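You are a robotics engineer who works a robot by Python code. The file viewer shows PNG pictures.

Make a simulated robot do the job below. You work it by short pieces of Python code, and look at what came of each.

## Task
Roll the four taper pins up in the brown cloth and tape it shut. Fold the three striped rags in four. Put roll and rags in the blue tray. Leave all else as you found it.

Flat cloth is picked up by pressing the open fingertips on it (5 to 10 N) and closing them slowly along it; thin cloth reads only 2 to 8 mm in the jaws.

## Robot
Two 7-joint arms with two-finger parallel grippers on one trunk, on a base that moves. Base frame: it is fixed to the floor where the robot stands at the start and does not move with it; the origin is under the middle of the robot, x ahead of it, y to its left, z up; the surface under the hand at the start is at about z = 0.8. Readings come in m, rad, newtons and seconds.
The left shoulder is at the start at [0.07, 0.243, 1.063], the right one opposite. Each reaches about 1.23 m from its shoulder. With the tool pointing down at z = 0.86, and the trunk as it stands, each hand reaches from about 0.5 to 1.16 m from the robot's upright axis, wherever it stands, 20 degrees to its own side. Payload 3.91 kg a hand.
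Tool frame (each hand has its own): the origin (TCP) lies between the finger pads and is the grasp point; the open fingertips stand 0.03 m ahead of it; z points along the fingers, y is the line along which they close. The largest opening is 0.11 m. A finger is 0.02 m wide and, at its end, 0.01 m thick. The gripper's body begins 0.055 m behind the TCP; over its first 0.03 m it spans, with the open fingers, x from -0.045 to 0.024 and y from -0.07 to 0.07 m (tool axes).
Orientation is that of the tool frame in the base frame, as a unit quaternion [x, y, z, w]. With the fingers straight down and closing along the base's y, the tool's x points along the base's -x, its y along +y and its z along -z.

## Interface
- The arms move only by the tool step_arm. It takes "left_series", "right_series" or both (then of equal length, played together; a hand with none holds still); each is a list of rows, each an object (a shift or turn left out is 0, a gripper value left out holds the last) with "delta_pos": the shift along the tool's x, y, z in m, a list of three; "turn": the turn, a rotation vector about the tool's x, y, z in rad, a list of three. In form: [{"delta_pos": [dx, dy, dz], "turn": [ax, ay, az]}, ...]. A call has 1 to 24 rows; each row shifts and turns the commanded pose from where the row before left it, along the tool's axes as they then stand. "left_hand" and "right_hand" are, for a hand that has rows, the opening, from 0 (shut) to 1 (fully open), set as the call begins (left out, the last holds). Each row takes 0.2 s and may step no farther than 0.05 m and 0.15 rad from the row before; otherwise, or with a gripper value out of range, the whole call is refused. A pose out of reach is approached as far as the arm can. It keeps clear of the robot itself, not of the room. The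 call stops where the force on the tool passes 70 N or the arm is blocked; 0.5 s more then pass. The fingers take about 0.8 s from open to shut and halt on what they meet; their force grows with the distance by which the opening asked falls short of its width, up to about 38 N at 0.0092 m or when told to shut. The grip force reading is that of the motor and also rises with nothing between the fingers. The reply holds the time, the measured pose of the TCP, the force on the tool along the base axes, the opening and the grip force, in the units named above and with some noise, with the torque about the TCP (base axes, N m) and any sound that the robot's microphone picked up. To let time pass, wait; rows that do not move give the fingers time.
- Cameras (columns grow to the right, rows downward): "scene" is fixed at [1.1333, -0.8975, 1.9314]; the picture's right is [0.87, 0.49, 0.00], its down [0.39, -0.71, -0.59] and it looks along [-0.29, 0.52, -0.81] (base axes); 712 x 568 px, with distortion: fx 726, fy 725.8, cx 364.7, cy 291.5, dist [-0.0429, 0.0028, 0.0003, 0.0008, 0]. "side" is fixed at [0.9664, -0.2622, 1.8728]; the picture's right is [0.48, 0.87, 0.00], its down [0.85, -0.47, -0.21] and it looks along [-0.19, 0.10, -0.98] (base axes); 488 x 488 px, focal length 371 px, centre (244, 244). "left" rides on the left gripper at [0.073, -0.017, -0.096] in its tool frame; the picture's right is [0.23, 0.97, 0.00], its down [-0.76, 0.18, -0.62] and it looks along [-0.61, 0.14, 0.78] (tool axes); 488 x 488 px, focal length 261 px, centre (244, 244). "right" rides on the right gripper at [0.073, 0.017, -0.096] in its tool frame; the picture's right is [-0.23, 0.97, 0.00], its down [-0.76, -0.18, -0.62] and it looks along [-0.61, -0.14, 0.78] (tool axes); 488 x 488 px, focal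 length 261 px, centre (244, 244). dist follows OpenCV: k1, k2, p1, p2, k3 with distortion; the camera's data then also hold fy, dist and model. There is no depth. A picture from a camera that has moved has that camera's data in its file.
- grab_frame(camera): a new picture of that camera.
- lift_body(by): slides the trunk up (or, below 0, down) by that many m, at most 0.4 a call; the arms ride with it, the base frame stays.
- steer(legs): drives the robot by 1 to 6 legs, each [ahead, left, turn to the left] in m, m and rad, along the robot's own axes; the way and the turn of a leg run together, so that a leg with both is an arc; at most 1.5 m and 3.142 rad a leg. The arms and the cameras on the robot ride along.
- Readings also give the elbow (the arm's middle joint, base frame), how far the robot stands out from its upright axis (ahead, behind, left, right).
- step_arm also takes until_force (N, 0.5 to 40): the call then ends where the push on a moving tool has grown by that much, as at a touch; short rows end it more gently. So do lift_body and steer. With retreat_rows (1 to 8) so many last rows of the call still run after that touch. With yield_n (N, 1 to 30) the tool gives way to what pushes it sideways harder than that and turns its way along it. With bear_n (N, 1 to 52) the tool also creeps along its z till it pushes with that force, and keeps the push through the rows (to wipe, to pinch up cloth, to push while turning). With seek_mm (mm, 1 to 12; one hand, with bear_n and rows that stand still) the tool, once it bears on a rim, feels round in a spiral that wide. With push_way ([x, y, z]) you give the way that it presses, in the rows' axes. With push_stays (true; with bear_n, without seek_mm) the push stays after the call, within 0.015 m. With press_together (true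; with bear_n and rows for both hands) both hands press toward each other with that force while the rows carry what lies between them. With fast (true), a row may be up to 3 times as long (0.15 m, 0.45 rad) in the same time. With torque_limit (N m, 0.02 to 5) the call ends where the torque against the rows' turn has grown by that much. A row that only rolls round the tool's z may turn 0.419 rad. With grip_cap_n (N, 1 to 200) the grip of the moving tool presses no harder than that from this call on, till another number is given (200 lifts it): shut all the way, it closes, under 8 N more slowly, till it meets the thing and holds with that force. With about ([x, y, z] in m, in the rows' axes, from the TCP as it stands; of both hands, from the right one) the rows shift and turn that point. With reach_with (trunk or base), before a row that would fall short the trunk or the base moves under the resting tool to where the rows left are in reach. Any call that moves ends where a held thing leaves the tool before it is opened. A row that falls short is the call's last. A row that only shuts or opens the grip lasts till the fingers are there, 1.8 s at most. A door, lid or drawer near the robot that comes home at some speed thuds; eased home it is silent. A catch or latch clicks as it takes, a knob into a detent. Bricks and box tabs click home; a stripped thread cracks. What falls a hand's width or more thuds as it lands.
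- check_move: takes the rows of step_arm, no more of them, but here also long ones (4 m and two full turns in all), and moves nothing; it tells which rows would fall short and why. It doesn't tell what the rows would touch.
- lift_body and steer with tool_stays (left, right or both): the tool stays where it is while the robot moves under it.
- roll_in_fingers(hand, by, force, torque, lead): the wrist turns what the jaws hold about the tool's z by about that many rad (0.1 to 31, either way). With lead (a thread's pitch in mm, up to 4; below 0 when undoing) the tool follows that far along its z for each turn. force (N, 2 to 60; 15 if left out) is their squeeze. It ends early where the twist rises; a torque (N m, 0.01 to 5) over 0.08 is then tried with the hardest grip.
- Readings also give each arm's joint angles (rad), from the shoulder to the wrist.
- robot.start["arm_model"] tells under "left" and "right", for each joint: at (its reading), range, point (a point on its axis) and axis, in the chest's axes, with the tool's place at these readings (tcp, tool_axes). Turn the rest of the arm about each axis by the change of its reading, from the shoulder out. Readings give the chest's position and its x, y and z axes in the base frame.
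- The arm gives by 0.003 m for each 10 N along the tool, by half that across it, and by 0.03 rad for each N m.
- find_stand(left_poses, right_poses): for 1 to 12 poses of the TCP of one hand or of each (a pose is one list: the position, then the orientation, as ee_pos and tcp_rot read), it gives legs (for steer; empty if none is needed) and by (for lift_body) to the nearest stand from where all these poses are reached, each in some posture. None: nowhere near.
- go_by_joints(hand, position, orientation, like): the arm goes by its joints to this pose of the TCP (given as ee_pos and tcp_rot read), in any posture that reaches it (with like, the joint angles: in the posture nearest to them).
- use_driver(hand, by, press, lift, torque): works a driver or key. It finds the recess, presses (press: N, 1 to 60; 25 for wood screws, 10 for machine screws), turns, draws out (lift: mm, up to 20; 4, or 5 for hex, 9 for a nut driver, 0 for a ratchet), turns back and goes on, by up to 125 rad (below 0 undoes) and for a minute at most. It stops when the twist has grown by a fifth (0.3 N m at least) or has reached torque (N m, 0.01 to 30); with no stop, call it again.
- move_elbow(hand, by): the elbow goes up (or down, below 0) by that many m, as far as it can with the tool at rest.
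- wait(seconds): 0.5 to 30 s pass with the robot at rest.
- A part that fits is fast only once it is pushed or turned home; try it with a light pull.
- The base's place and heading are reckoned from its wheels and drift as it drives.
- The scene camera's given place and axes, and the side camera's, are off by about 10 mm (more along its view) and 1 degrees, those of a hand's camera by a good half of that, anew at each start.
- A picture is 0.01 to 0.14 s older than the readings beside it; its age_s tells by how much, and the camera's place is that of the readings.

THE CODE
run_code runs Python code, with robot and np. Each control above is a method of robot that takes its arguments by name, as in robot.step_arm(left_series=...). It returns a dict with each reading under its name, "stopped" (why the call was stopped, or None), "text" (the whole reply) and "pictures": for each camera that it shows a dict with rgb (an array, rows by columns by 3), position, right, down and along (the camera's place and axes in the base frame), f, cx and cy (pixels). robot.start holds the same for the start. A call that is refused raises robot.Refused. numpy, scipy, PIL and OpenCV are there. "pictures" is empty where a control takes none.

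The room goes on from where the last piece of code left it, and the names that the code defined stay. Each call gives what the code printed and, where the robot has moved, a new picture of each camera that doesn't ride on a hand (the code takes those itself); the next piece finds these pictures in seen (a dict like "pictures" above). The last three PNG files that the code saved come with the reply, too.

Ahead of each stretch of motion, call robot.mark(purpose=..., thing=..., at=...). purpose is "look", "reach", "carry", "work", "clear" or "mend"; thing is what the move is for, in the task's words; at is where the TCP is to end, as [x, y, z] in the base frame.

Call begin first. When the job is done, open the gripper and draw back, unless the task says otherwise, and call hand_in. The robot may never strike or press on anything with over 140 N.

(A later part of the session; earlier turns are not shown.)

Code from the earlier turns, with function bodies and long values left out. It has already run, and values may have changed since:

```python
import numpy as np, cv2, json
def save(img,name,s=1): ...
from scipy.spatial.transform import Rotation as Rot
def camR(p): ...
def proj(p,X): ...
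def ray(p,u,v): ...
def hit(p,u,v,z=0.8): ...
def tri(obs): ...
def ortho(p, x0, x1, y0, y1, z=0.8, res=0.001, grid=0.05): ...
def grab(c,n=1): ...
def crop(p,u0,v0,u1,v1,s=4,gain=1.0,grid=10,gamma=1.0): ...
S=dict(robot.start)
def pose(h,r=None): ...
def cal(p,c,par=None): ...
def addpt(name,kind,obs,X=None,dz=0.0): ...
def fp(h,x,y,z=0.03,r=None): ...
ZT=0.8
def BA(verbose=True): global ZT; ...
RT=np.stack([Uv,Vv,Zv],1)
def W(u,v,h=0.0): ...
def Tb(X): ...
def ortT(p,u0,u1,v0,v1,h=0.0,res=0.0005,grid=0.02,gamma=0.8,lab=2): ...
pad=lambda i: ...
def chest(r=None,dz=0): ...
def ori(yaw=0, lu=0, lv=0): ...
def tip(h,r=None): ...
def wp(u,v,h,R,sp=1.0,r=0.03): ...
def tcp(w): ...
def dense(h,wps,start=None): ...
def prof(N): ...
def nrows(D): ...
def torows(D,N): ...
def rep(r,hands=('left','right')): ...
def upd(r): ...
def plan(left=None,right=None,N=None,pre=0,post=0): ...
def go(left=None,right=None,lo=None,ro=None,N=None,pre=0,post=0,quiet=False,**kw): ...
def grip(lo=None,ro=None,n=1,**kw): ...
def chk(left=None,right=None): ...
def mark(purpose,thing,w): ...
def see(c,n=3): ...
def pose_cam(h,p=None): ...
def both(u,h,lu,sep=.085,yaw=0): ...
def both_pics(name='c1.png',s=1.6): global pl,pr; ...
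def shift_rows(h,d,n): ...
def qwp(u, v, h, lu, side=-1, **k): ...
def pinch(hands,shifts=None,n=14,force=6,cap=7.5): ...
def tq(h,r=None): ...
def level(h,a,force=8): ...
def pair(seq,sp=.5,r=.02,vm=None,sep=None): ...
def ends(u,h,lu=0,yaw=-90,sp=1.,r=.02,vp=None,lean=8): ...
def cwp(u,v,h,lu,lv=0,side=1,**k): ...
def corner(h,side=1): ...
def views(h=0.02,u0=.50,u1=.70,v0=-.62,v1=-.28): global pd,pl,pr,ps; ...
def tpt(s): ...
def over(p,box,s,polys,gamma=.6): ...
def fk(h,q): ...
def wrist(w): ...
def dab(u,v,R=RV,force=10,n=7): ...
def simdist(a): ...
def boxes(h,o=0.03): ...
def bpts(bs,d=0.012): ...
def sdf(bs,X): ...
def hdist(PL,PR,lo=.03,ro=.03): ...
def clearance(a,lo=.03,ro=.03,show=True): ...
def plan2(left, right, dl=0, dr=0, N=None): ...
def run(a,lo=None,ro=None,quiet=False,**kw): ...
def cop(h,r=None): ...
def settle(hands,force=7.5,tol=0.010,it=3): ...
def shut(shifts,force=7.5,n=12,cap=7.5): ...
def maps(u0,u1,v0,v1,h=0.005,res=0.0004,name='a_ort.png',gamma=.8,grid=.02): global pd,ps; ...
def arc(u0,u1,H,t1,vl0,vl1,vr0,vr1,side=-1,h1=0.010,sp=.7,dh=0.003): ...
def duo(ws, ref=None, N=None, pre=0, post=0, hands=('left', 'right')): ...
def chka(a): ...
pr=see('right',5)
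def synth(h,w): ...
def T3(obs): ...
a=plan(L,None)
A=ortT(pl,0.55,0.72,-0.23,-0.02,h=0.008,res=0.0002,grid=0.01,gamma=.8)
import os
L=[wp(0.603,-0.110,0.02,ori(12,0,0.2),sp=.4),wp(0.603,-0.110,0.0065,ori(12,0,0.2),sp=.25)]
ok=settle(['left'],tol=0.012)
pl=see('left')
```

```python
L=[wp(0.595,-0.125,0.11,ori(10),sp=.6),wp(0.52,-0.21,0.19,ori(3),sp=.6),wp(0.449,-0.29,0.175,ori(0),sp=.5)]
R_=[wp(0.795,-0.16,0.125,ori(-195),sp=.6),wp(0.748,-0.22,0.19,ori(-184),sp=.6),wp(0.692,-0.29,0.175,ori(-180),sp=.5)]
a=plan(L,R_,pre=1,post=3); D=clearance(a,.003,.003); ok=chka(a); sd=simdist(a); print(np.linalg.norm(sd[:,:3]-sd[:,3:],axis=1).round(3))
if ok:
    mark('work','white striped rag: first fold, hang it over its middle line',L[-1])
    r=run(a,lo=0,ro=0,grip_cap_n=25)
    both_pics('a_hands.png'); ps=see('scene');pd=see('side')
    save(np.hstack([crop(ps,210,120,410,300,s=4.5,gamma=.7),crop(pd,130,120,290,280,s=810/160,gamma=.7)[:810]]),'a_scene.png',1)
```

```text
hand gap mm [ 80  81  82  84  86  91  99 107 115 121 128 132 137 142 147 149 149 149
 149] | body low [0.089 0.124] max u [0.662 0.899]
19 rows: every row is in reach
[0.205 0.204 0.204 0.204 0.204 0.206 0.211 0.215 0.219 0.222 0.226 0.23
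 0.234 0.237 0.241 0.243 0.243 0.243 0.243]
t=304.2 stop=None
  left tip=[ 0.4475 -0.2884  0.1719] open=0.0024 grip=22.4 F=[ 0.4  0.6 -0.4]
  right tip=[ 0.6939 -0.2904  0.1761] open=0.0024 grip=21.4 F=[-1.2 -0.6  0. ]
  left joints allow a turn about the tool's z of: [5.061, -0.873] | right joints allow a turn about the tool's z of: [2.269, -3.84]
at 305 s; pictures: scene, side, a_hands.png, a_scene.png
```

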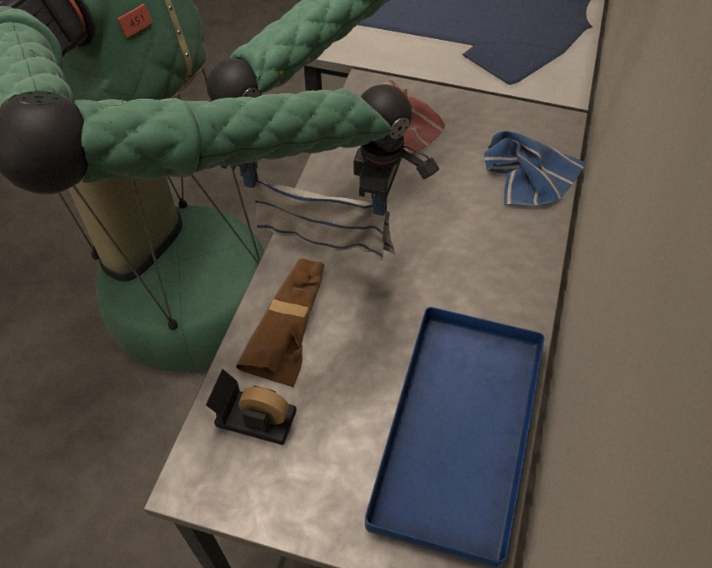

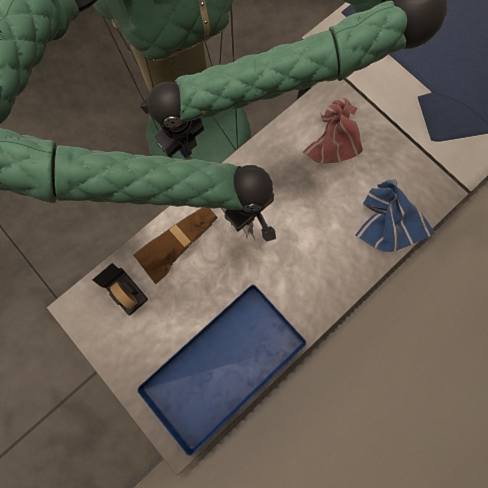

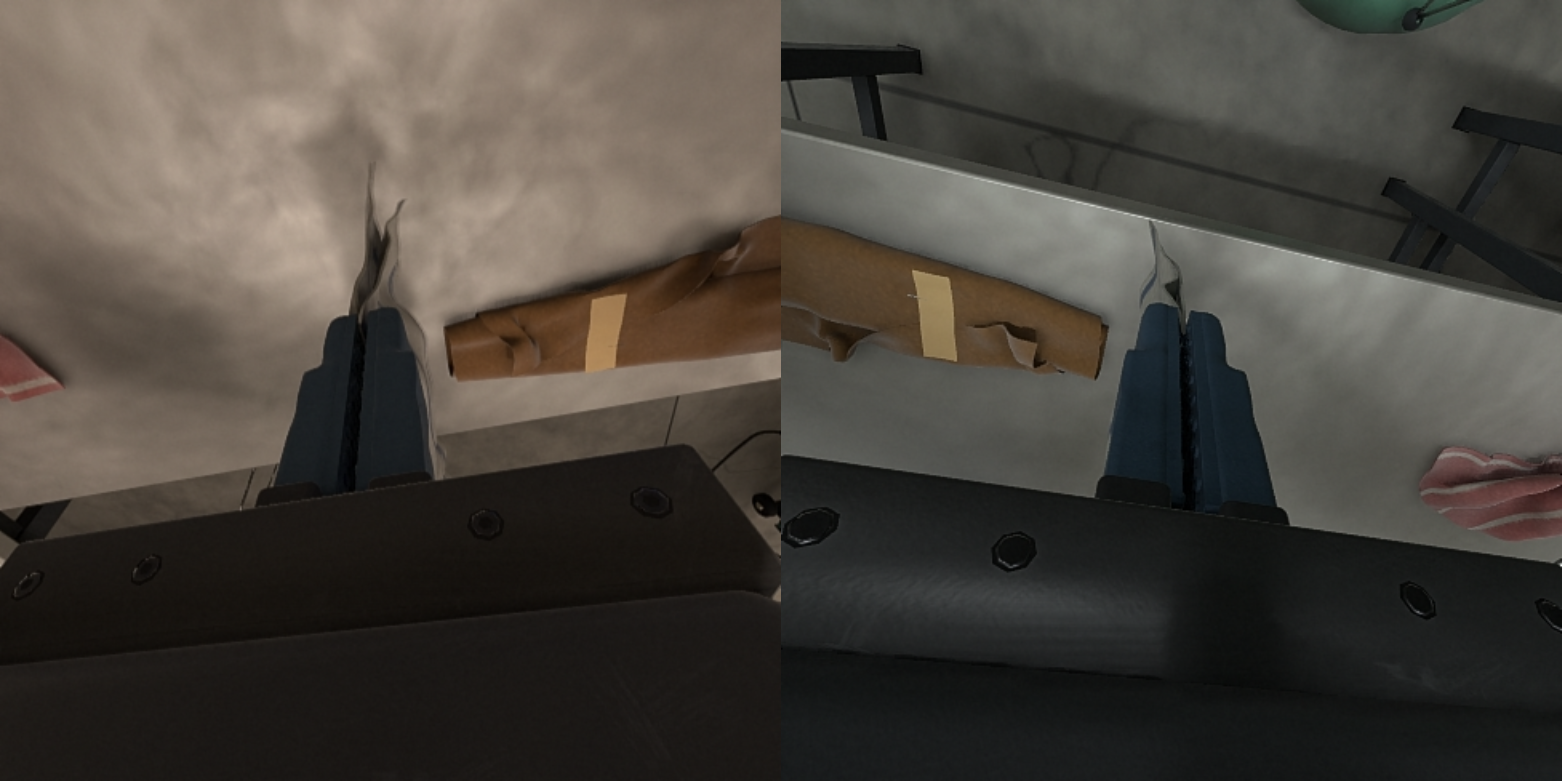

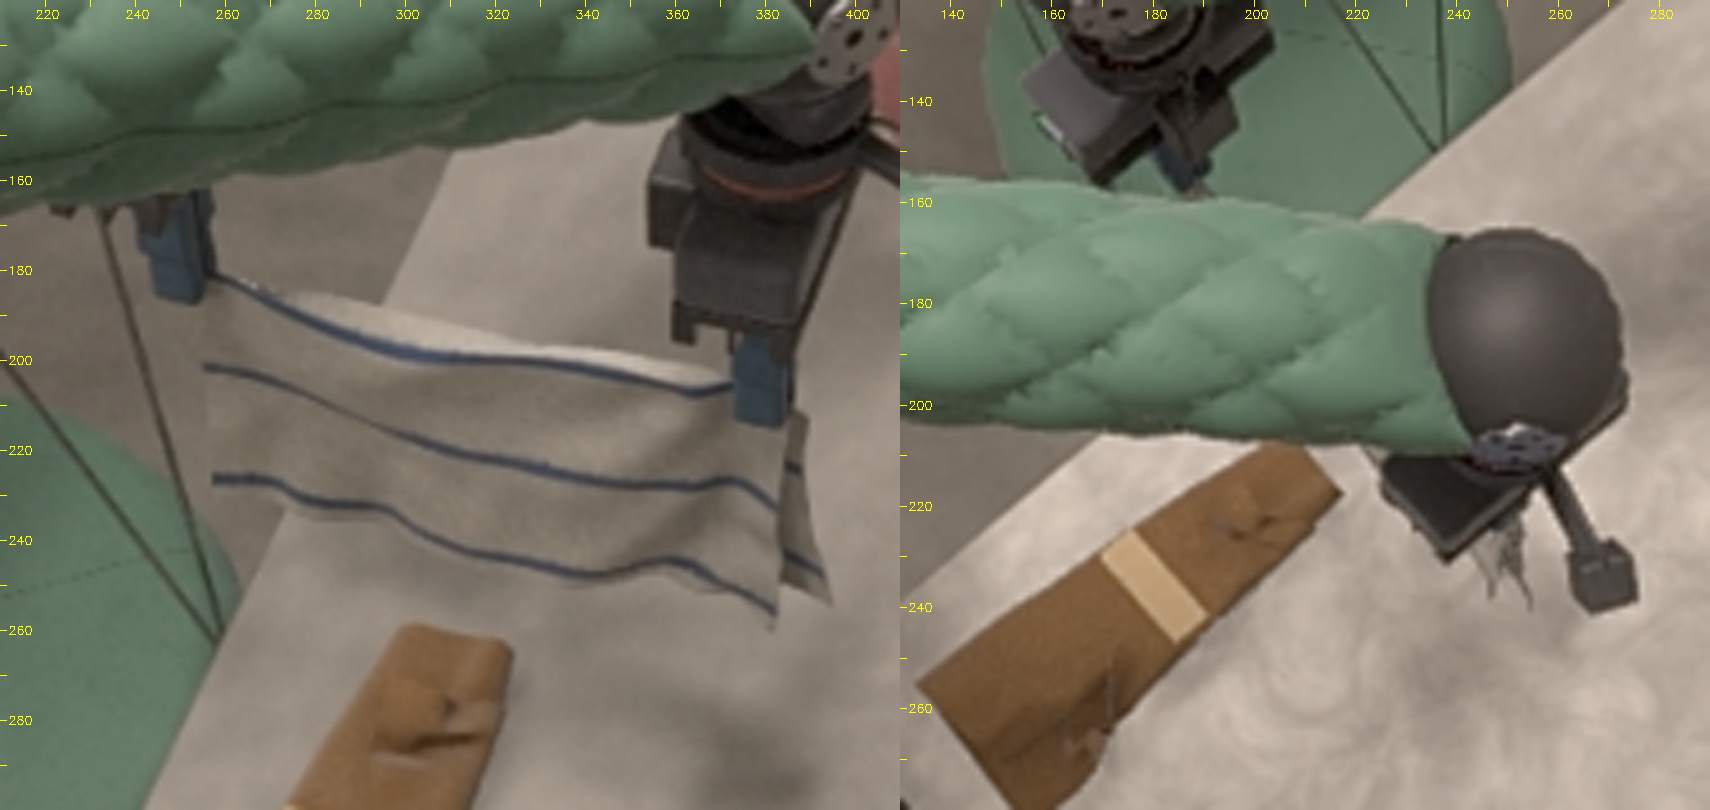

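```python
print('near low',T3([(ps,257.5,230),(pl,(1152-781)/1.6,221/1.6)]))
print('far low R',T3([(ps,382,260),(pr,404/1.6,199/1.6),(pd,247,238.5)]))
print('far low L',T3([(ps,395,254),(pr,373/1.6,162/1.6),(pd,254.5,240.5)]))
save(np.hstack([crop(pl,200,120,290,230,s=8,gamma=.6),crop(ps,225,165,295,245,s=11,gamma=.7)]),'a_hands.png',1)
```

```text
near low (array([ 0.45  , -0.3009,  0.0508]), array([0.0004, 0.0004]))
far low R (array([ 0.7052, -0.3075,  0.0563]), array([0.0008, 0.0021, 0.0017]))
far low L (array([ 0.7271, -0.2969,  0.0688]), array([0.0007, 0.0006, 0.0002]))
at 305 s; pictures: a_hands.png
```

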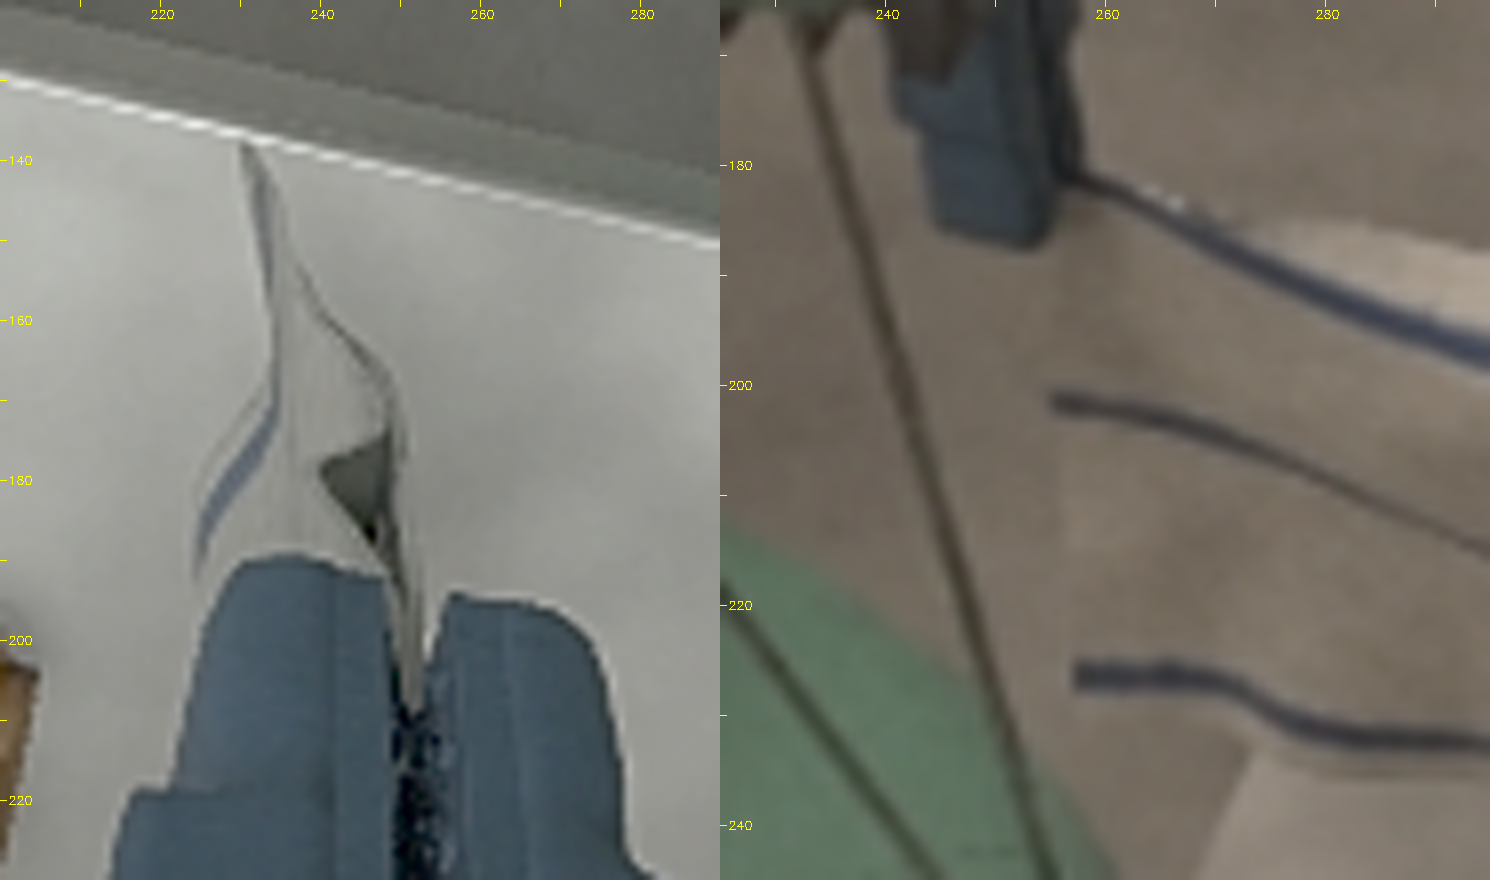

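```python
m=(tip('left')+tip('right'))/2; uc=m[0]-0.009
ws=[dict(u=uc,v=-0.292,h=0.128,lv=6,sp=.5,r=.015),dict(v=-0.185,h=0.028,lv=32,sp=.55,r=.02),dict(v=-0.162,h=0.016,lv=38,sp=.4)]
a=duo(ws,post=1); clearance(a,.003,.003); ok=chka(a)
if ok:
    mark('work','white striped rag: lay the first fold down',wp(uc,-0.162,0.016,ori(0)))
    r=run(a)
    maps(0.40,0.76,-0.34,-0.06,h=0.005)
    both_pics('a_hands.png')
```

```text
hand gap mm [153 153 153 153 153 153 153 153 153 153 153 153] | body low [0.038 0.042] max u [0.492 0.797]
12 rows: every row is in reach
t=308.5 stop=None
  left tip=[ 0.4388 -0.164   0.0137] open=0.0024 grip=22.7 F=[-0.1  1.  -0.7]
  right tip=[ 0.6838 -0.1617  0.0179] open=0.0024 grip=21.3 F=[-0.5 -0.6  0.6]
  left joints allow a turn about the tool's z of: [6.283, -2.094] | right joints allow a turn about the tool's z of: [1.745, -4.189]
at 308 s; pictures: scene, side, a_ort.png, a_hands.png
```

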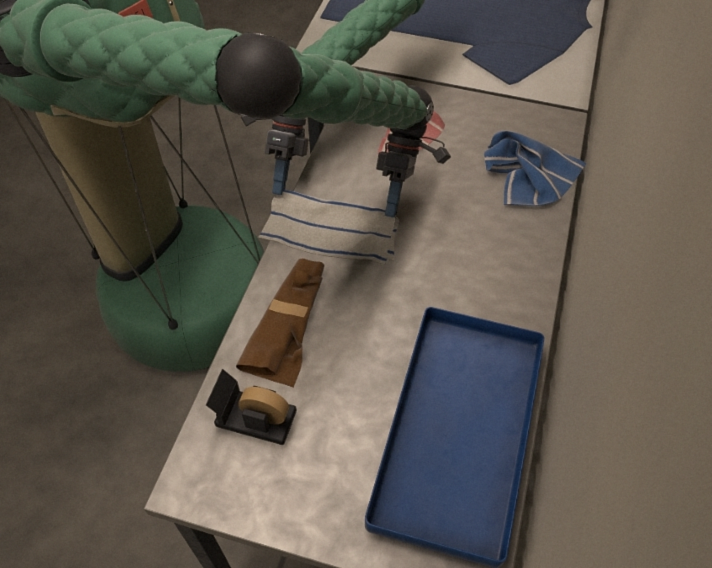

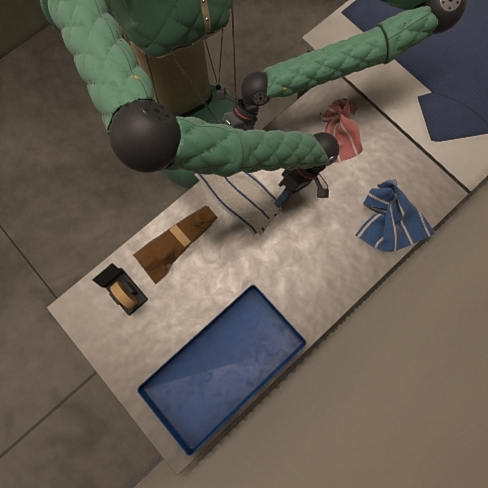

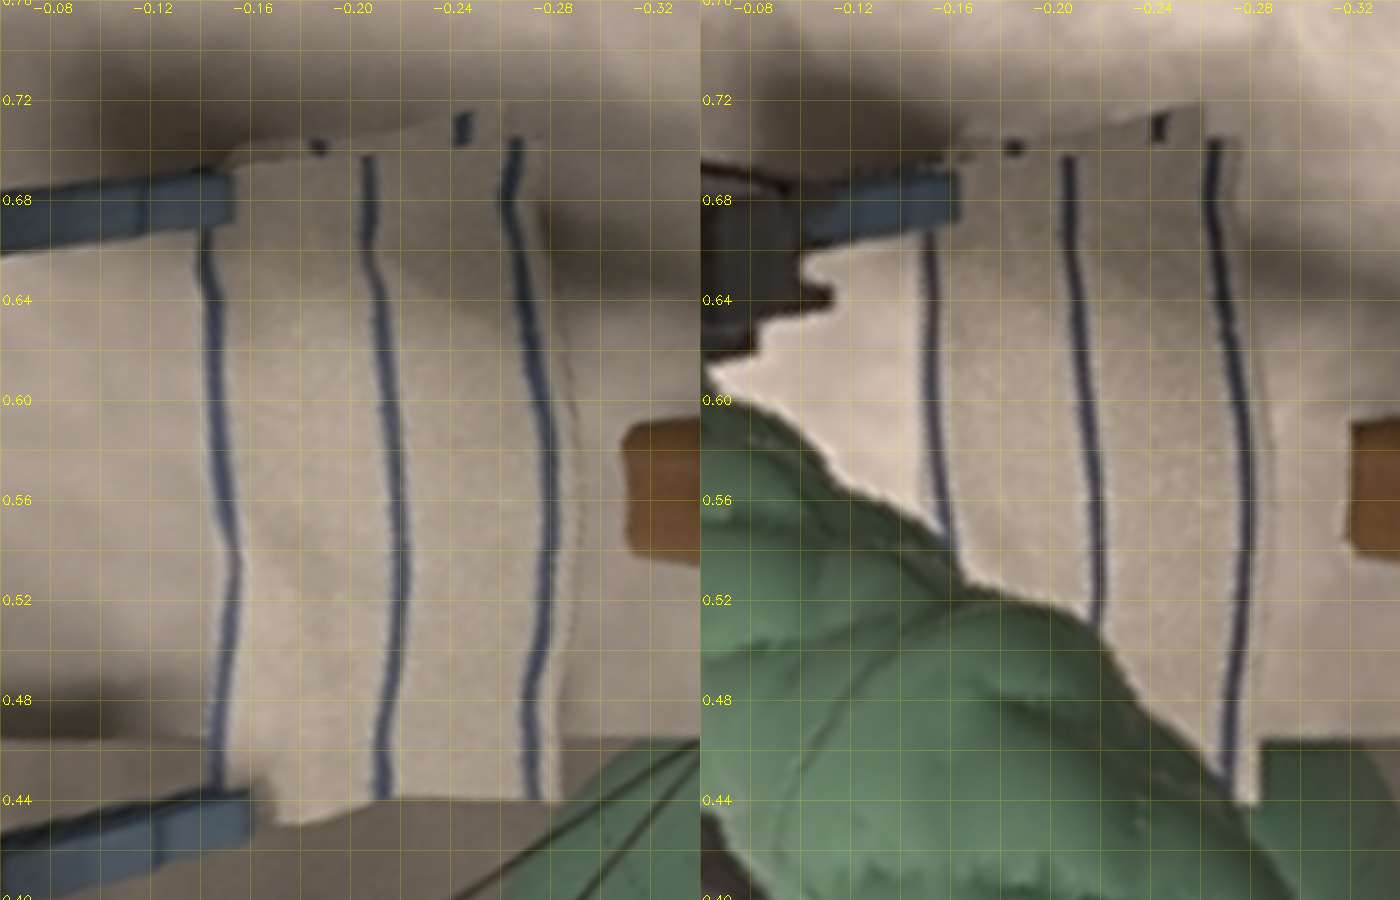

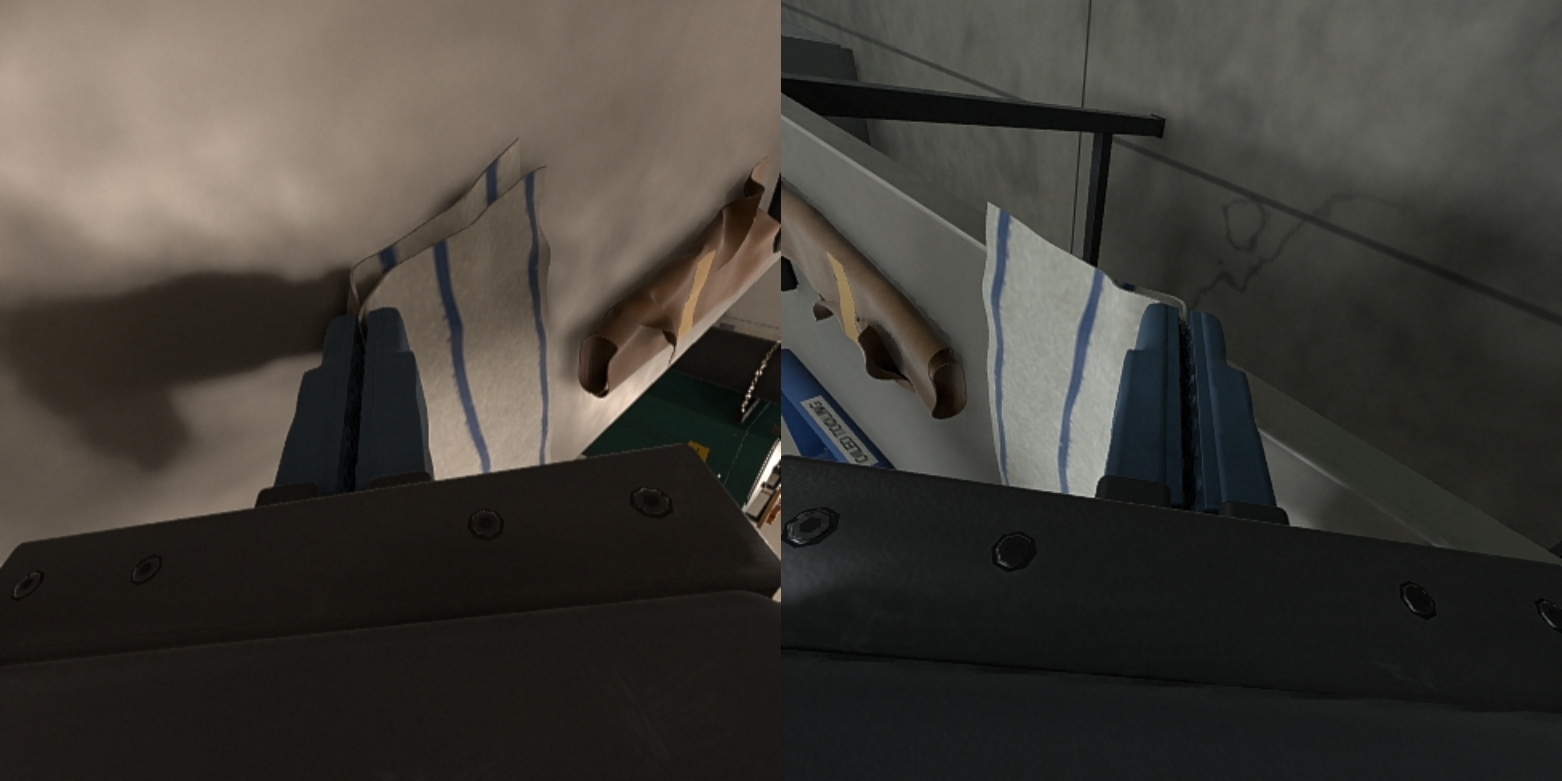

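```python
def edge(u,h,lu,vl,vr,sp=1.,r=.02,splay=7):
    return wp(u,vl,h,ori(-90,lu,splay),sp=sp,r=r),wp(u,vr,h,ori(-270,lu,-splay),sp=sp,r=r)
def P7(w): return list(tcp(w))+list(w['R'].as_quat())
for sp_ in (5,7,9):
    l,r_=edge(0.459,0.005,-78,-0.162,-0.255,splay=sp_); print(sp_,hdist((tcp(l),l['R']),(tcp(r_),r_['R']),.03,.03))
E=[edge(0.42,0.012,-78,-0.162,-0.255),edge(0.459,0.005,-78,-0.162,-0.255),edge(0.38,0.11,-40,-0.162,-0.255),edge(0.565,0.015,48,-0.162,-0.255)]
print(robot.find_stand(left_poses=[P7(e[0]) for e in E],right_poses=[P7(e[1]) for e in E])['text'])
for e in E:
    print([round(float(np.linalg.norm(Tb(wrist(w))-np.array([0.012,s,0.396+dz]))),3) for dz in(0,.08) for w,s in zip(e,(0.225,-0.255))], Tb(wrist(e[0])).round(3))
```

```text
5 0.018158953438844775
7 0.024388634731156066
9 0.03070190840327682
legs: [[0.0, -0.075, 0.0]]
by: 0.2
[0.531, 0.391, 0.585, 0.462] [ 0.206 -0.135  0.057]
[0.551, 0.418, 0.604, 0.486] [ 0.245 -0.135  0.05 ]
[0.442, 0.258, 0.47, 0.303] [ 0.24  -0.135  0.277]
[0.835, 0.753, 0.861, 0.782] [ 0.727 -0.135  0.161]
at 308 s; pictures: scene, side
```

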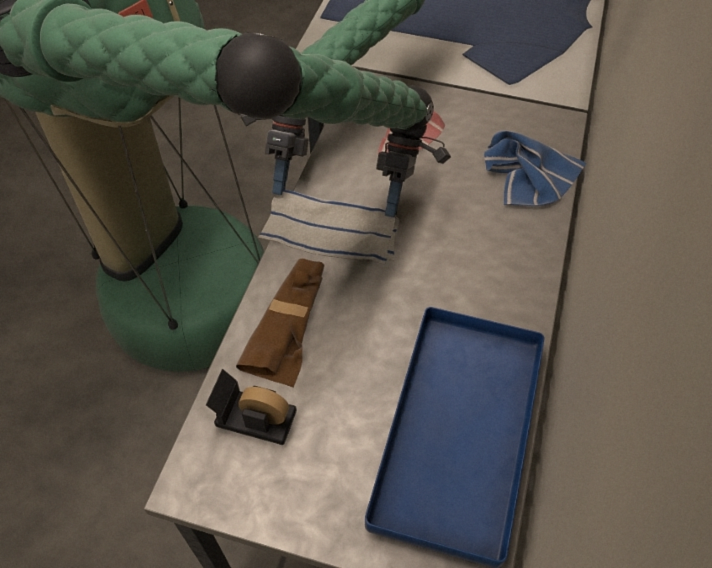

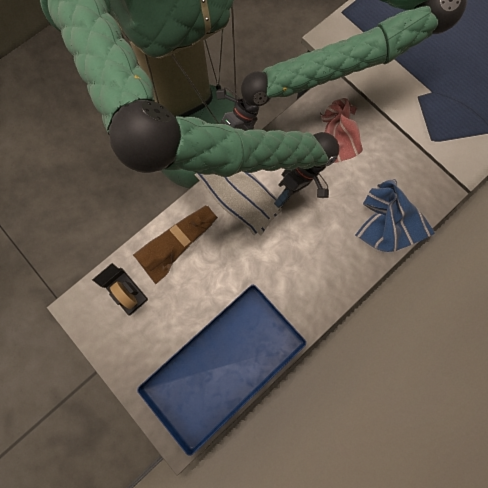

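```python
def back(h,d,up=0,sp=.5):
    P,R=pose(h); p=P+R.apply([0,0,.03-d])+[0,0,up]; return dict(p=p,R=R,sp=sp,r=.01)
mark('clear','white striped rag',back('left',.04))
grip(lo=0.018,ro=0.018)
r=go(left=[back('left',.038,0.0)],right=[back('right',.038,0.0)])
mark('reach','white striped rag: overhanging end, both layers',edge(0.459,0.005,-78,-0.162,-0.255)[0])
r=upd(robot.lift_body(by=0.18,tool_stays='both')); rep(r,['left','right'])
maps(0.40,0.76,-0.34,-0.06,h=0.005)
```

```text
t=309.0 stop=None
  left tip=[ 0.4392 -0.1637  0.0127] open=0.0184 grip=0.0 F=[-0.1  0.5 -0.5]
  right tip=[ 0.6841 -0.1616  0.0184] open=0.0186 grip=0.0 F=[-0.8 -0.6  0.4]
  left joints allow a turn about the tool's z of: [6.283, -2.094] | right joints allow a turn about the tool's z of: [1.745, -4.189]
t=310.2 stop=None
  left tip=[ 0.439  -0.1407  0.0432] open=0.0184 grip=0.0 F=[ 0.1  1.2 -0.4]
  right tip=[ 0.684  -0.138   0.0478] open=0.0186 grip=0.0 F=[-0.7 -0.3  0. ]
  left joints allow a turn about the tool's z of: [6.283, -2.094] | right joints allow a turn about the tool's z of: [1.745, -4.189]
t=313.5 stop=None
  left tip=[ 0.4386 -0.1396  0.0424] open=0.0184 grip=0.0 F=[-0.3  0.8 -0.5]
  right tip=[ 0.6839 -0.1374  0.0473] open=0.0186 grip=0.0 F=[-0.6 -0.6  0.1]
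at 313 s; pictures: scene, side, a_ort.png
```

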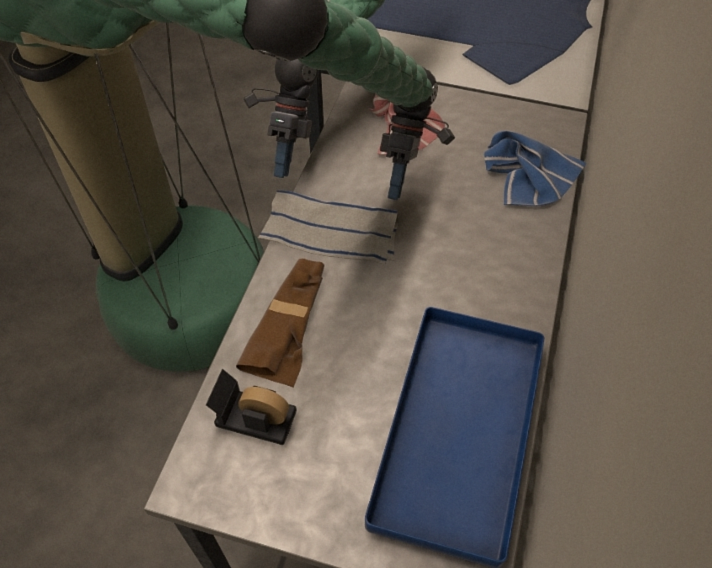

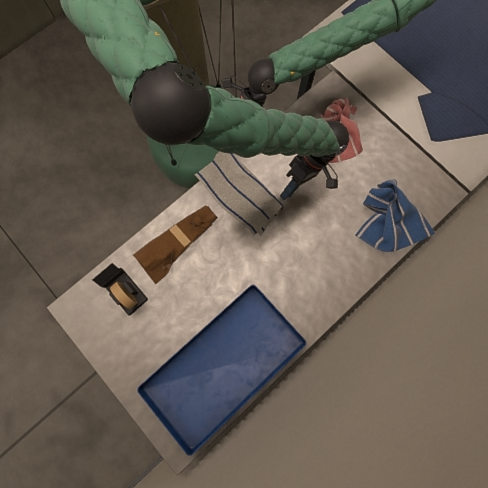

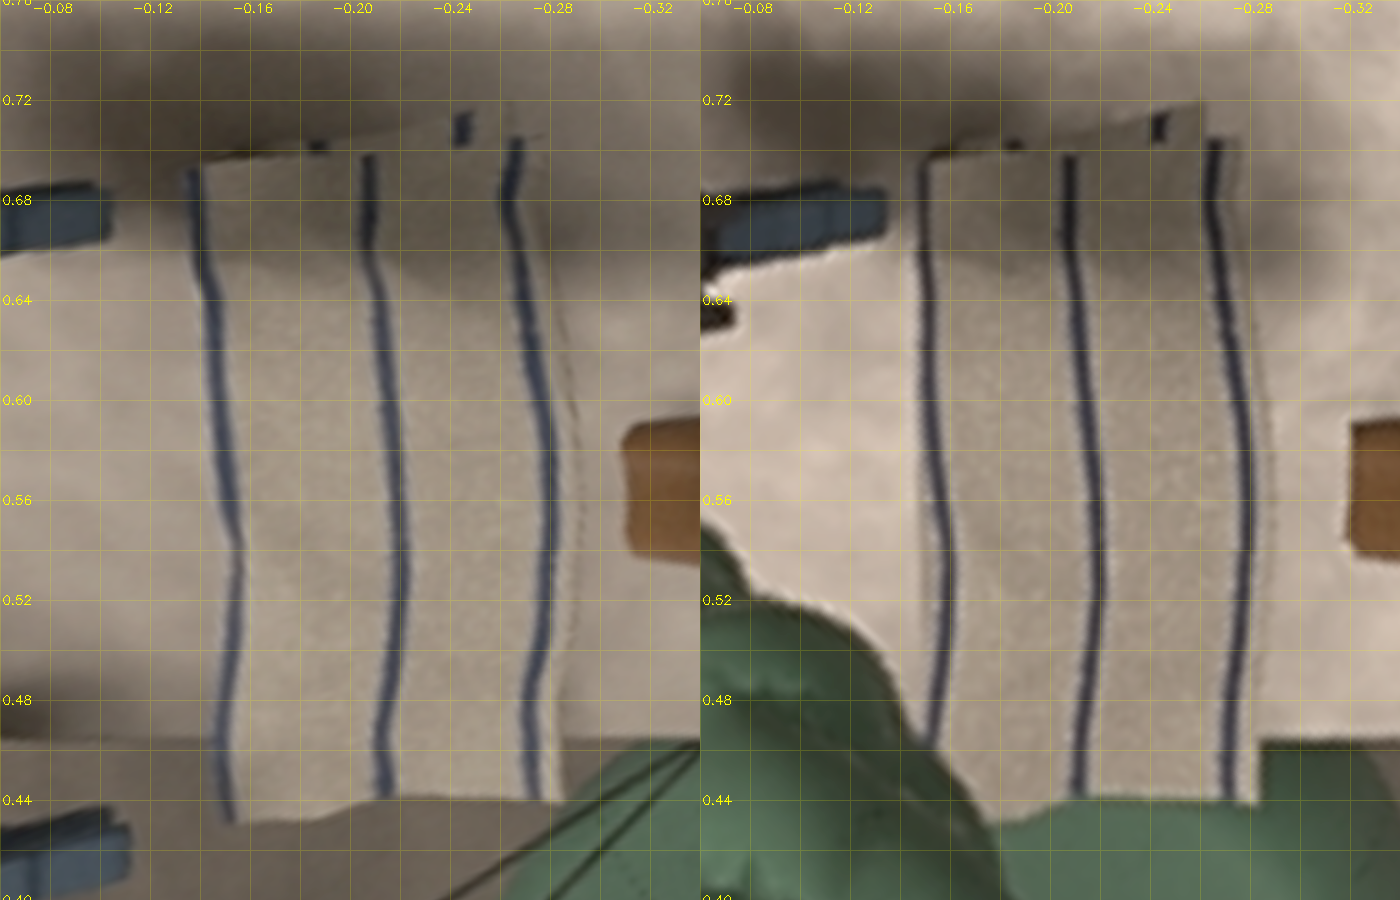

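```python
VL,VR=-0.162,-0.255
e0=edge(0.408,0.015,-78,VL,VR,sp=.6,splay=5)
L=[wp(0.415,-0.12,0.06,ori(-25,-20,25),sp=.5),wp(0.398,-0.14,0.045,ori(-70,-60,10),sp=.5),e0[0]]
R_=[wp(0.64,-0.20,0.10,ori(-205,-8,22)),wp(0.47,-0.285,0.10,ori(-250,-45,0)),wp(0.402,-0.268,0.045,ori(-268,-72,-5),sp=.8),e0[1]]
a=plan(L,R_,post=1); D=clearance(a,.036,.036); ok=chka(a)
if ok and D.min()>0.01:
    r=run(a,lo=0.036,ro=0.036)
    both_pics('a_hands.png'); maps(0.36,0.76,-0.34,-0.06,h=0.005)
```

```text
hand gap mm [152 153 153 153 150 142 130 119 110 103  97  93  86  78  66  51  37  24
  18  18] | body low [0.073 0.08 ] max u [0.483 0.782]
20 rows: right hand would fall short: row 12, 13, 14, 15, 16, 17, 18, 19 (row 12: joint 5 at its end (1 is at the shoulder); short by 0.019 m and 0.105 rad; another posture of the arm reaches the last pose; with reach_with the robot looks for a place from which the rows are in reach)
at 313 s; pictures: scene, side
```

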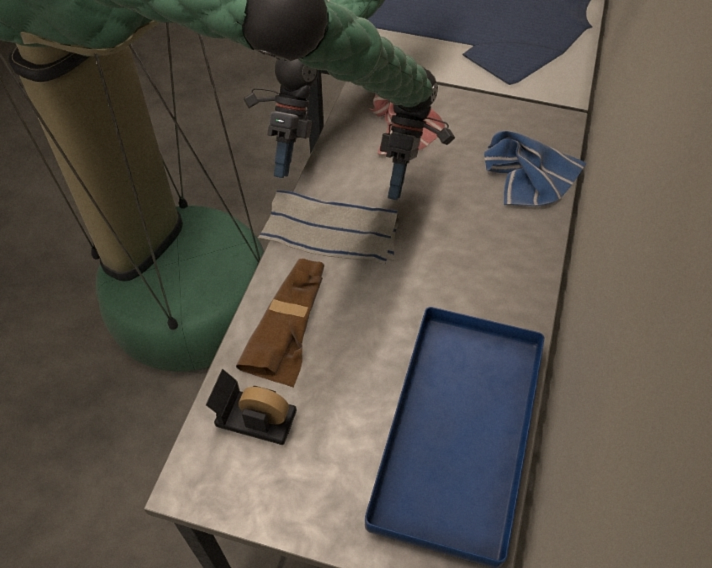

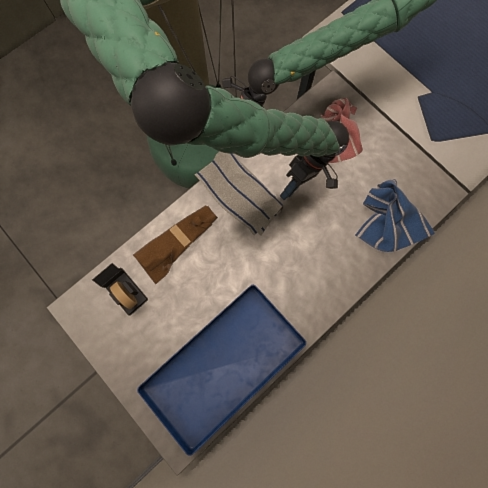

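```python
print(S['right_joint angles'],Tb(np.array(S['right_elbow'])).round(3)); print(S['left_joint angles'],Tb(np.array(S['left_elbow'])).round(3))
from scipy.optimize import least_squares
def fkb(h,q,dz=0):
    pts,t,A=fk(h,q); C=np.array(S['chest position'])+[0,0,dz]; CA=np.array(S['chest axes']).T
    return (C+pts@CA.T),C+CA@t,Rot.from_matrix(CA@A.T)
def ik(h,w,q0,wq=0.02,el=None,dz=0):
    lim=np.array(robot.start['arm_model'][h]['range'])
    def f(q):
        pts,t,R=fkb(h,q,dz); e=np.r_[(t-tcp(w))*10,(R*w['R'].inv()).as_rotvec()*2,(q-q0)*wq]
        if el is not None: e=np.r_[e,(Tb(pts[3])[2]-el)*0.5]
        return e
    s=least_squares(f,np.clip(q0,lim[:,0]+1e-3,lim[:,1]-1e-3),bounds=(lim[:,0],lim[:,1])); pts,t,R=fkb(h,s.x,dz)
    return s.x,np.linalg.norm(s.fun[:6]),Tb(pts[3])
q=np.array(S['right_joint angles'])
for w in R_:
    q,e,el=ik('right',w,q); print(q.round(2),round(e,3),el.round(2))
rng=np.random.default_rng(0); lim=np.array(robot.start['arm_model']['right']['range'])
for i in range(14):
    q,e,el=ik('right',e0[1],rng.uniform(lim[:,0],lim[:,1]),wq=0.002)
    if e<0.02: print('  sol',q.round(2),el.round(2))
```

```text
[1.627, -0.019, -2.354, 1.578, -1.66, 1.438, 1.395] [ 0.55  -0.337  0.578]
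[1.143, 0.698, -1.976, 2.246, 0.494, -0.703, 2.152] [0.575 0.447 0.38 ]
[ 1.69  0.3  -2.27  1.9  -1.9   1.26  1.94] 0.0 [ 0.5  -0.49  0.62]
[-0.38 -0.13  0.06  2.41 -2.86  1.28  0.84] 0.231 [-0.13 -0.14  0.06]
[-0.7  -0.04  0.02  2.3  -2.37  0.49  0.72] 0.0 [-0.29 -0.16  0.14]
[-0.69  0.12 -0.1   2.19 -2.23  0.21  0.69] 0.0 [-0.3  -0.24  0.14]
  sol [ 1.13  0.69 -2.57  2.19  2.2   1.65 -2.5 ] [ 0.31 -0.65  0.37]
  sol [-0.52  0.63 -0.5   2.19 -1.18 -0.41 -0.08] [-0.24 -0.5   0.17]
  sol [-0.66 -0.4   0.22  2.19 -1.92  0.72  0.08] [-0.21  0.01  0.16]
  sol [-0.69 -0.16  0.07  2.19  1.2  -0.47 -2.9 ] [-0.27 -0.1   0.14]
  sol [ 0.17  0.99 -1.39  2.19 -1.19 -1.    0.28] [-0.02 -0.68  0.26]
  sol [-0.41  0.75 -0.66  2.19 -1.22 -0.56  0.04] [-0.2  -0.56  0.19]
at 313 s; pictures: none, as the robot has not moved
```

```python
wt=wp(0.40,-0.275,0.06,ori(-268,-72,-5))
q0=np.array(S['right_joint angles'])
qt,e,el=ik('right',wt,np.array([0.9,0.85,-2.1,2.25,-1.0,-1.4,0.5]),wq=0.01); print(qt.round(2),round(e,4),el.round(2))
for s in np.linspace(0,1,11):
    pts,t,R=fkb('right',q0+(qt-q0)*s); tp_=Tb(t+R.apply([0,0,.03])); X=R.apply(bpts(boxes('right')))+t; B=(X-[0,0,ZT])@RT; m=B[:,0]>0.455
    print(round(s,1),tp_.round(3),'low over bench',B[m,2].min().round(3) if m.any() else None,'elbow',Tb(pts[3]).round(2),'gap',round(hdist(pose('left'),(t,R)),3))
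q=qt
for e_ in [edge(0.459,0.005,-78,VL,VR,splay=5),edge(0.42,0.06,-50,VL,VR,splay=5),edge(0.40,0.11,-20,VL,VR,splay=5),edge(0.45,0.12,10,VL,VR,splay=5),edge(0.565,0.015,48,VL,VR,splay=5)]:
    q,e,el=ik('right',e_[1],q); print(q.round(2),round(e,3),el.round(2))
```

```text
[ 0.93  1.   -2.2   2.33 -0.95 -1.31  0.38] 0.0 [ 0.15 -0.73  0.37]
0.0 [ 0.679 -0.135  0.055] low over bench 0.038 elbow [ 0.55 -0.33  0.58] gap 0.146
0.1 [ 0.612 -0.115 -0.013] low over bench -0.023 elbow [ 0.54 -0.39  0.54] gap 0.092
0.2 [ 0.548 -0.083 -0.052] low over bench -0.054 elbow [ 0.52 -0.44  0.51] gap 0.043
0.3 [ 0.495 -0.049 -0.064] low over bench -0.075 elbow [ 0.49 -0.49  0.47] gap 0.0
0.4 [ 0.461 -0.021 -0.054] low over bench -0.072 elbow [ 0.46 -0.53  0.44] gap -0.017
0.5 [ 0.445 -0.01  -0.032] low over bench -0.031 elbow [ 0.42 -0.58  0.41] gap -0.03
0.6 [ 0.442 -0.021 -0.006] low over bench -0.009 elbow [ 0.37 -0.61  0.39] gap -0.017
0.7 [ 0.446 -0.056  0.017] low over bench 0.002 elbow [ 0.32 -0.65  0.37] gap -0.013
0.8 [ 0.446 -0.114  0.035] low over bench 0.048 elbow [ 0.27 -0.68  0.37] gap -0.009
0.9 [ 0.433 -0.19   0.048] low over bench None elbow [ 0.21 -0.71  0.36] gap 0.02
1.0 [ 0.4   -0.275  0.06 ] low over bench None elbow [ 0.15 -0.73  0.37] gap 0.108
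[ 0.89  0.86 -2.15  2.13 -1.   -1.34  0.5 ] 0.0 [ 0.2  -0.69  0.32]
[ 1.11  0.96 -2.2   2.41 -0.36 -1.21  0.26] 0.0 [ 0.21 -0.73  0.41]
[ 1.41  0.95 -2.16  2.5   0.53 -1.13  0.02] 0.0 [ 0.25 -0.73  0.5 ]
[ 1.46  0.84 -1.99  2.23  1.4  -1.2  -0.39] 0.0 [ 0.31 -0.7   0.52]
[ 1.23  0.51 -1.87  1.47  1.95 -1.64 -0.83] 0.0 [ 0.41 -0.58  0.4 ]
at 313 s; pictures: none, as the robot has not moved
```

```python
def jpath(q0,qt,h='right',show=True):
    out=[]
    for s in np.linspace(0,1,9):
        pts,t,R=fkb(h,q0+(qt-q0)*s); out.append(Tb(t+R.apply([0,0,.03])))
    if show: print(np.array(out).round(3).tolist())
    return np.array(out)
wA=wp(0.52,-0.30,0.17,ori(-235,-12,-28))
qA=q0.copy()
for w in [wp(0.64,-0.19,0.11,ori(-198,-4,18)),wp(0.58,-0.25,0.15,ori(-218,-8,-6)),wA]:
    qA,e,el=ik('right',w,qA); print(qA.round(2),round(e,3),el.round(2))
wB=wp(0.42,-0.30,0.12,ori(-265,-62,-22))
qB,e,el=ik('right',wB,np.array([1.2,0.9,-2.2,2.3,-0.9,-0.9,0.3]),wq=0.01); print(qB.round(2),e,el.round(2))
jpath(qA,qB)
Lw=[wp(0.425,-0.11,0.055,ori(-20,-15,28),sp=.5),wp(0.402,-0.10,0.05,ori(-60,-50,16),sp=.5)]
a=plan(Lw,[wp(0.64,-0.19,0.11,ori(-198,-4,18)),wA]); clearance(a); chka(a)
```

```text
[ 1.71  0.31 -2.26  1.89 -1.79  1.21  1.73] 0.0 [ 0.5  -0.5   0.63]
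[ 1.7   0.72 -2.18  2.13 -1.89  0.93  1.92] 0.0 [ 0.36 -0.67  0.61]
[ 1.65  1.06 -2.15  2.22 -1.68  0.63  1.77] 0.0 [ 0.2  -0.76  0.58]
[ 1.24  1.23 -2.28  2.41 -0.81 -0.74  0.39] 2.3264266938262377e-05 [ 0.09 -0.78  0.49]
[[0.52, -0.3, 0.17], [0.496, -0.267, 0.165], [0.479, -0.243, 0.165], [0.467, -0.229, 0.167], [0.46, -0.225, 0.168], [0.455, -0.231, 0.165], [0.449, -0.247, 0.155], [0.438, -0.27, 0.14], [0.42, -0.3, 0.12]]
hand gap mm [151 150 151 155 161 168 177 189 202 218 228 237 240] | body low [0.073 0.084] max u [0.484 0.783]
13 rows: every row is in reach
at 313 s; pictures: scene, side
```

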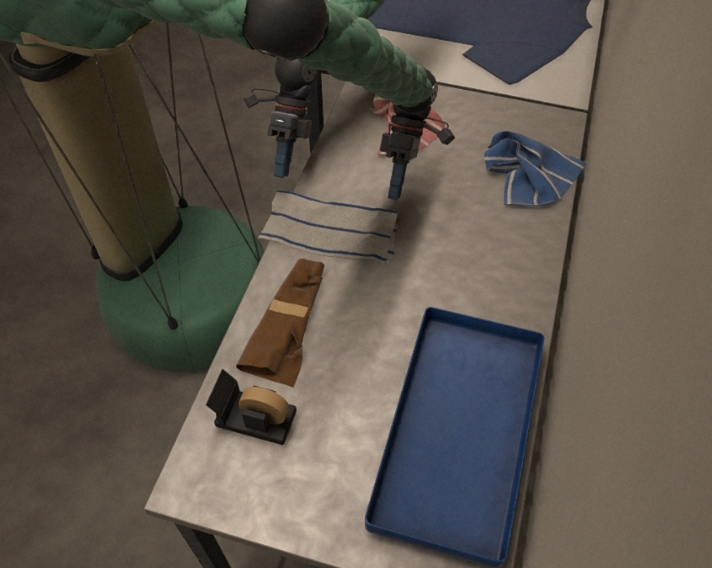

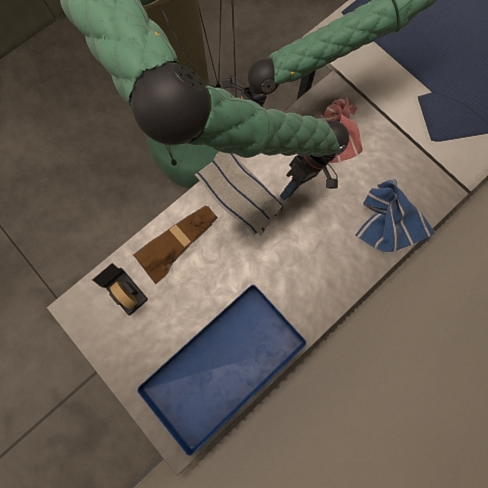

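```python
r=run(a,lo=0.036,ro=0.036)
qA=np.array(S['right_joint angles']); print(qA)
like=qA.copy(); like[3]=2.4; like[4]=-0.8; like[5]=-0.74; like[6]=0.4
qB,e,el=ik('right',wB,like,wq=0.02); print(qB.round(2),e,el.round(2)); pp=jpath(qA,qB)
if e<0.01 and pp[:,2].min()>0.10 and pp[:,1].max()<-0.19:
    r=upd(robot.go_by_joints(hand='right',position=tcp(wB).tolist(),orientation=wB['R'].as_quat().tolist(),like=qB.tolist())); rep(r,['right']); print(S['right_joint angles'])
    L=[e0[0]]; R_=[wp(0.403,-0.272,0.055,ori(-269,-73,-9),sp=.7),e0[1]]
    a=plan(L,R_,post=1); D=clearance(a,.036,.036); ok=chka(a)
    if ok and D.min()>0.01:
        r=run(a)
        both_pics('a_hands.png'); maps(0.36,0.76,-0.34,-0.06,h=0.005)
```

```text
t=317.2 stop=None
  left tip=[ 0.4016 -0.1006  0.0507] open=0.0365 grip=0.1 F=[-0.9  1.4 -0.4]
  right tip=[ 0.5184 -0.3     0.1703] open=0.0354 grip=0.1 F=[-0.9 -1.   0.5]
  left joints allow a turn about the tool's z of: [4.712, -3.316] | right joints allow a turn about the tool's z of: [1.222, -4.712]
[ 1.522  1.091 -1.993  2.238 -1.733  0.712  1.794]
[ 1.24  1.21 -2.28  2.41 -0.79 -0.75  0.38] 3.196734235111751e-05 [ 0.1  -0.78  0.48]
[[0.512, -0.297, 0.177], [0.487, -0.262, 0.172], [0.47, -0.237, 0.173], [0.459, -0.222, 0.176], [0.453, -0.217, 0.177], [0.45, -0.224, 0.173], [0.447, -0.242, 0.162], [0.438, -0.268, 0.144], [0.42, -0.3, 0.12]]
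t=320.6 stop=None
  right tip=[ 0.4196 -0.3     0.1204] open=0.0354 grip=0.2 F=[-0.7 -0.8  0.1]
[1.169, 1.236, -2.203, 2.426, -0.777, -0.742, 0.326]
hand gap mm [133 106  81  58  41  25  18  18] | body low [9. 9.] max u [0.386 0.383]
8 rows: every row is in reach
t=323.4 stop=None
  left tip=[ 0.4089 -0.1614  0.0146] open=0.0365 grip=0.1 F=[-0.4  0.9 -0.4]
  right tip=[ 0.4085 -0.255   0.0148] open=0.0354 grip=0.0 F=[-1.2 -0.8  0.5]
  left joints allow a turn about the tool's z of: [3.142, -3.142] | right joints allow a turn about the tool's z of: [2.618, -3.142]
at 323 s; pictures: scene, side, a_hands.png, a_ort.png
```

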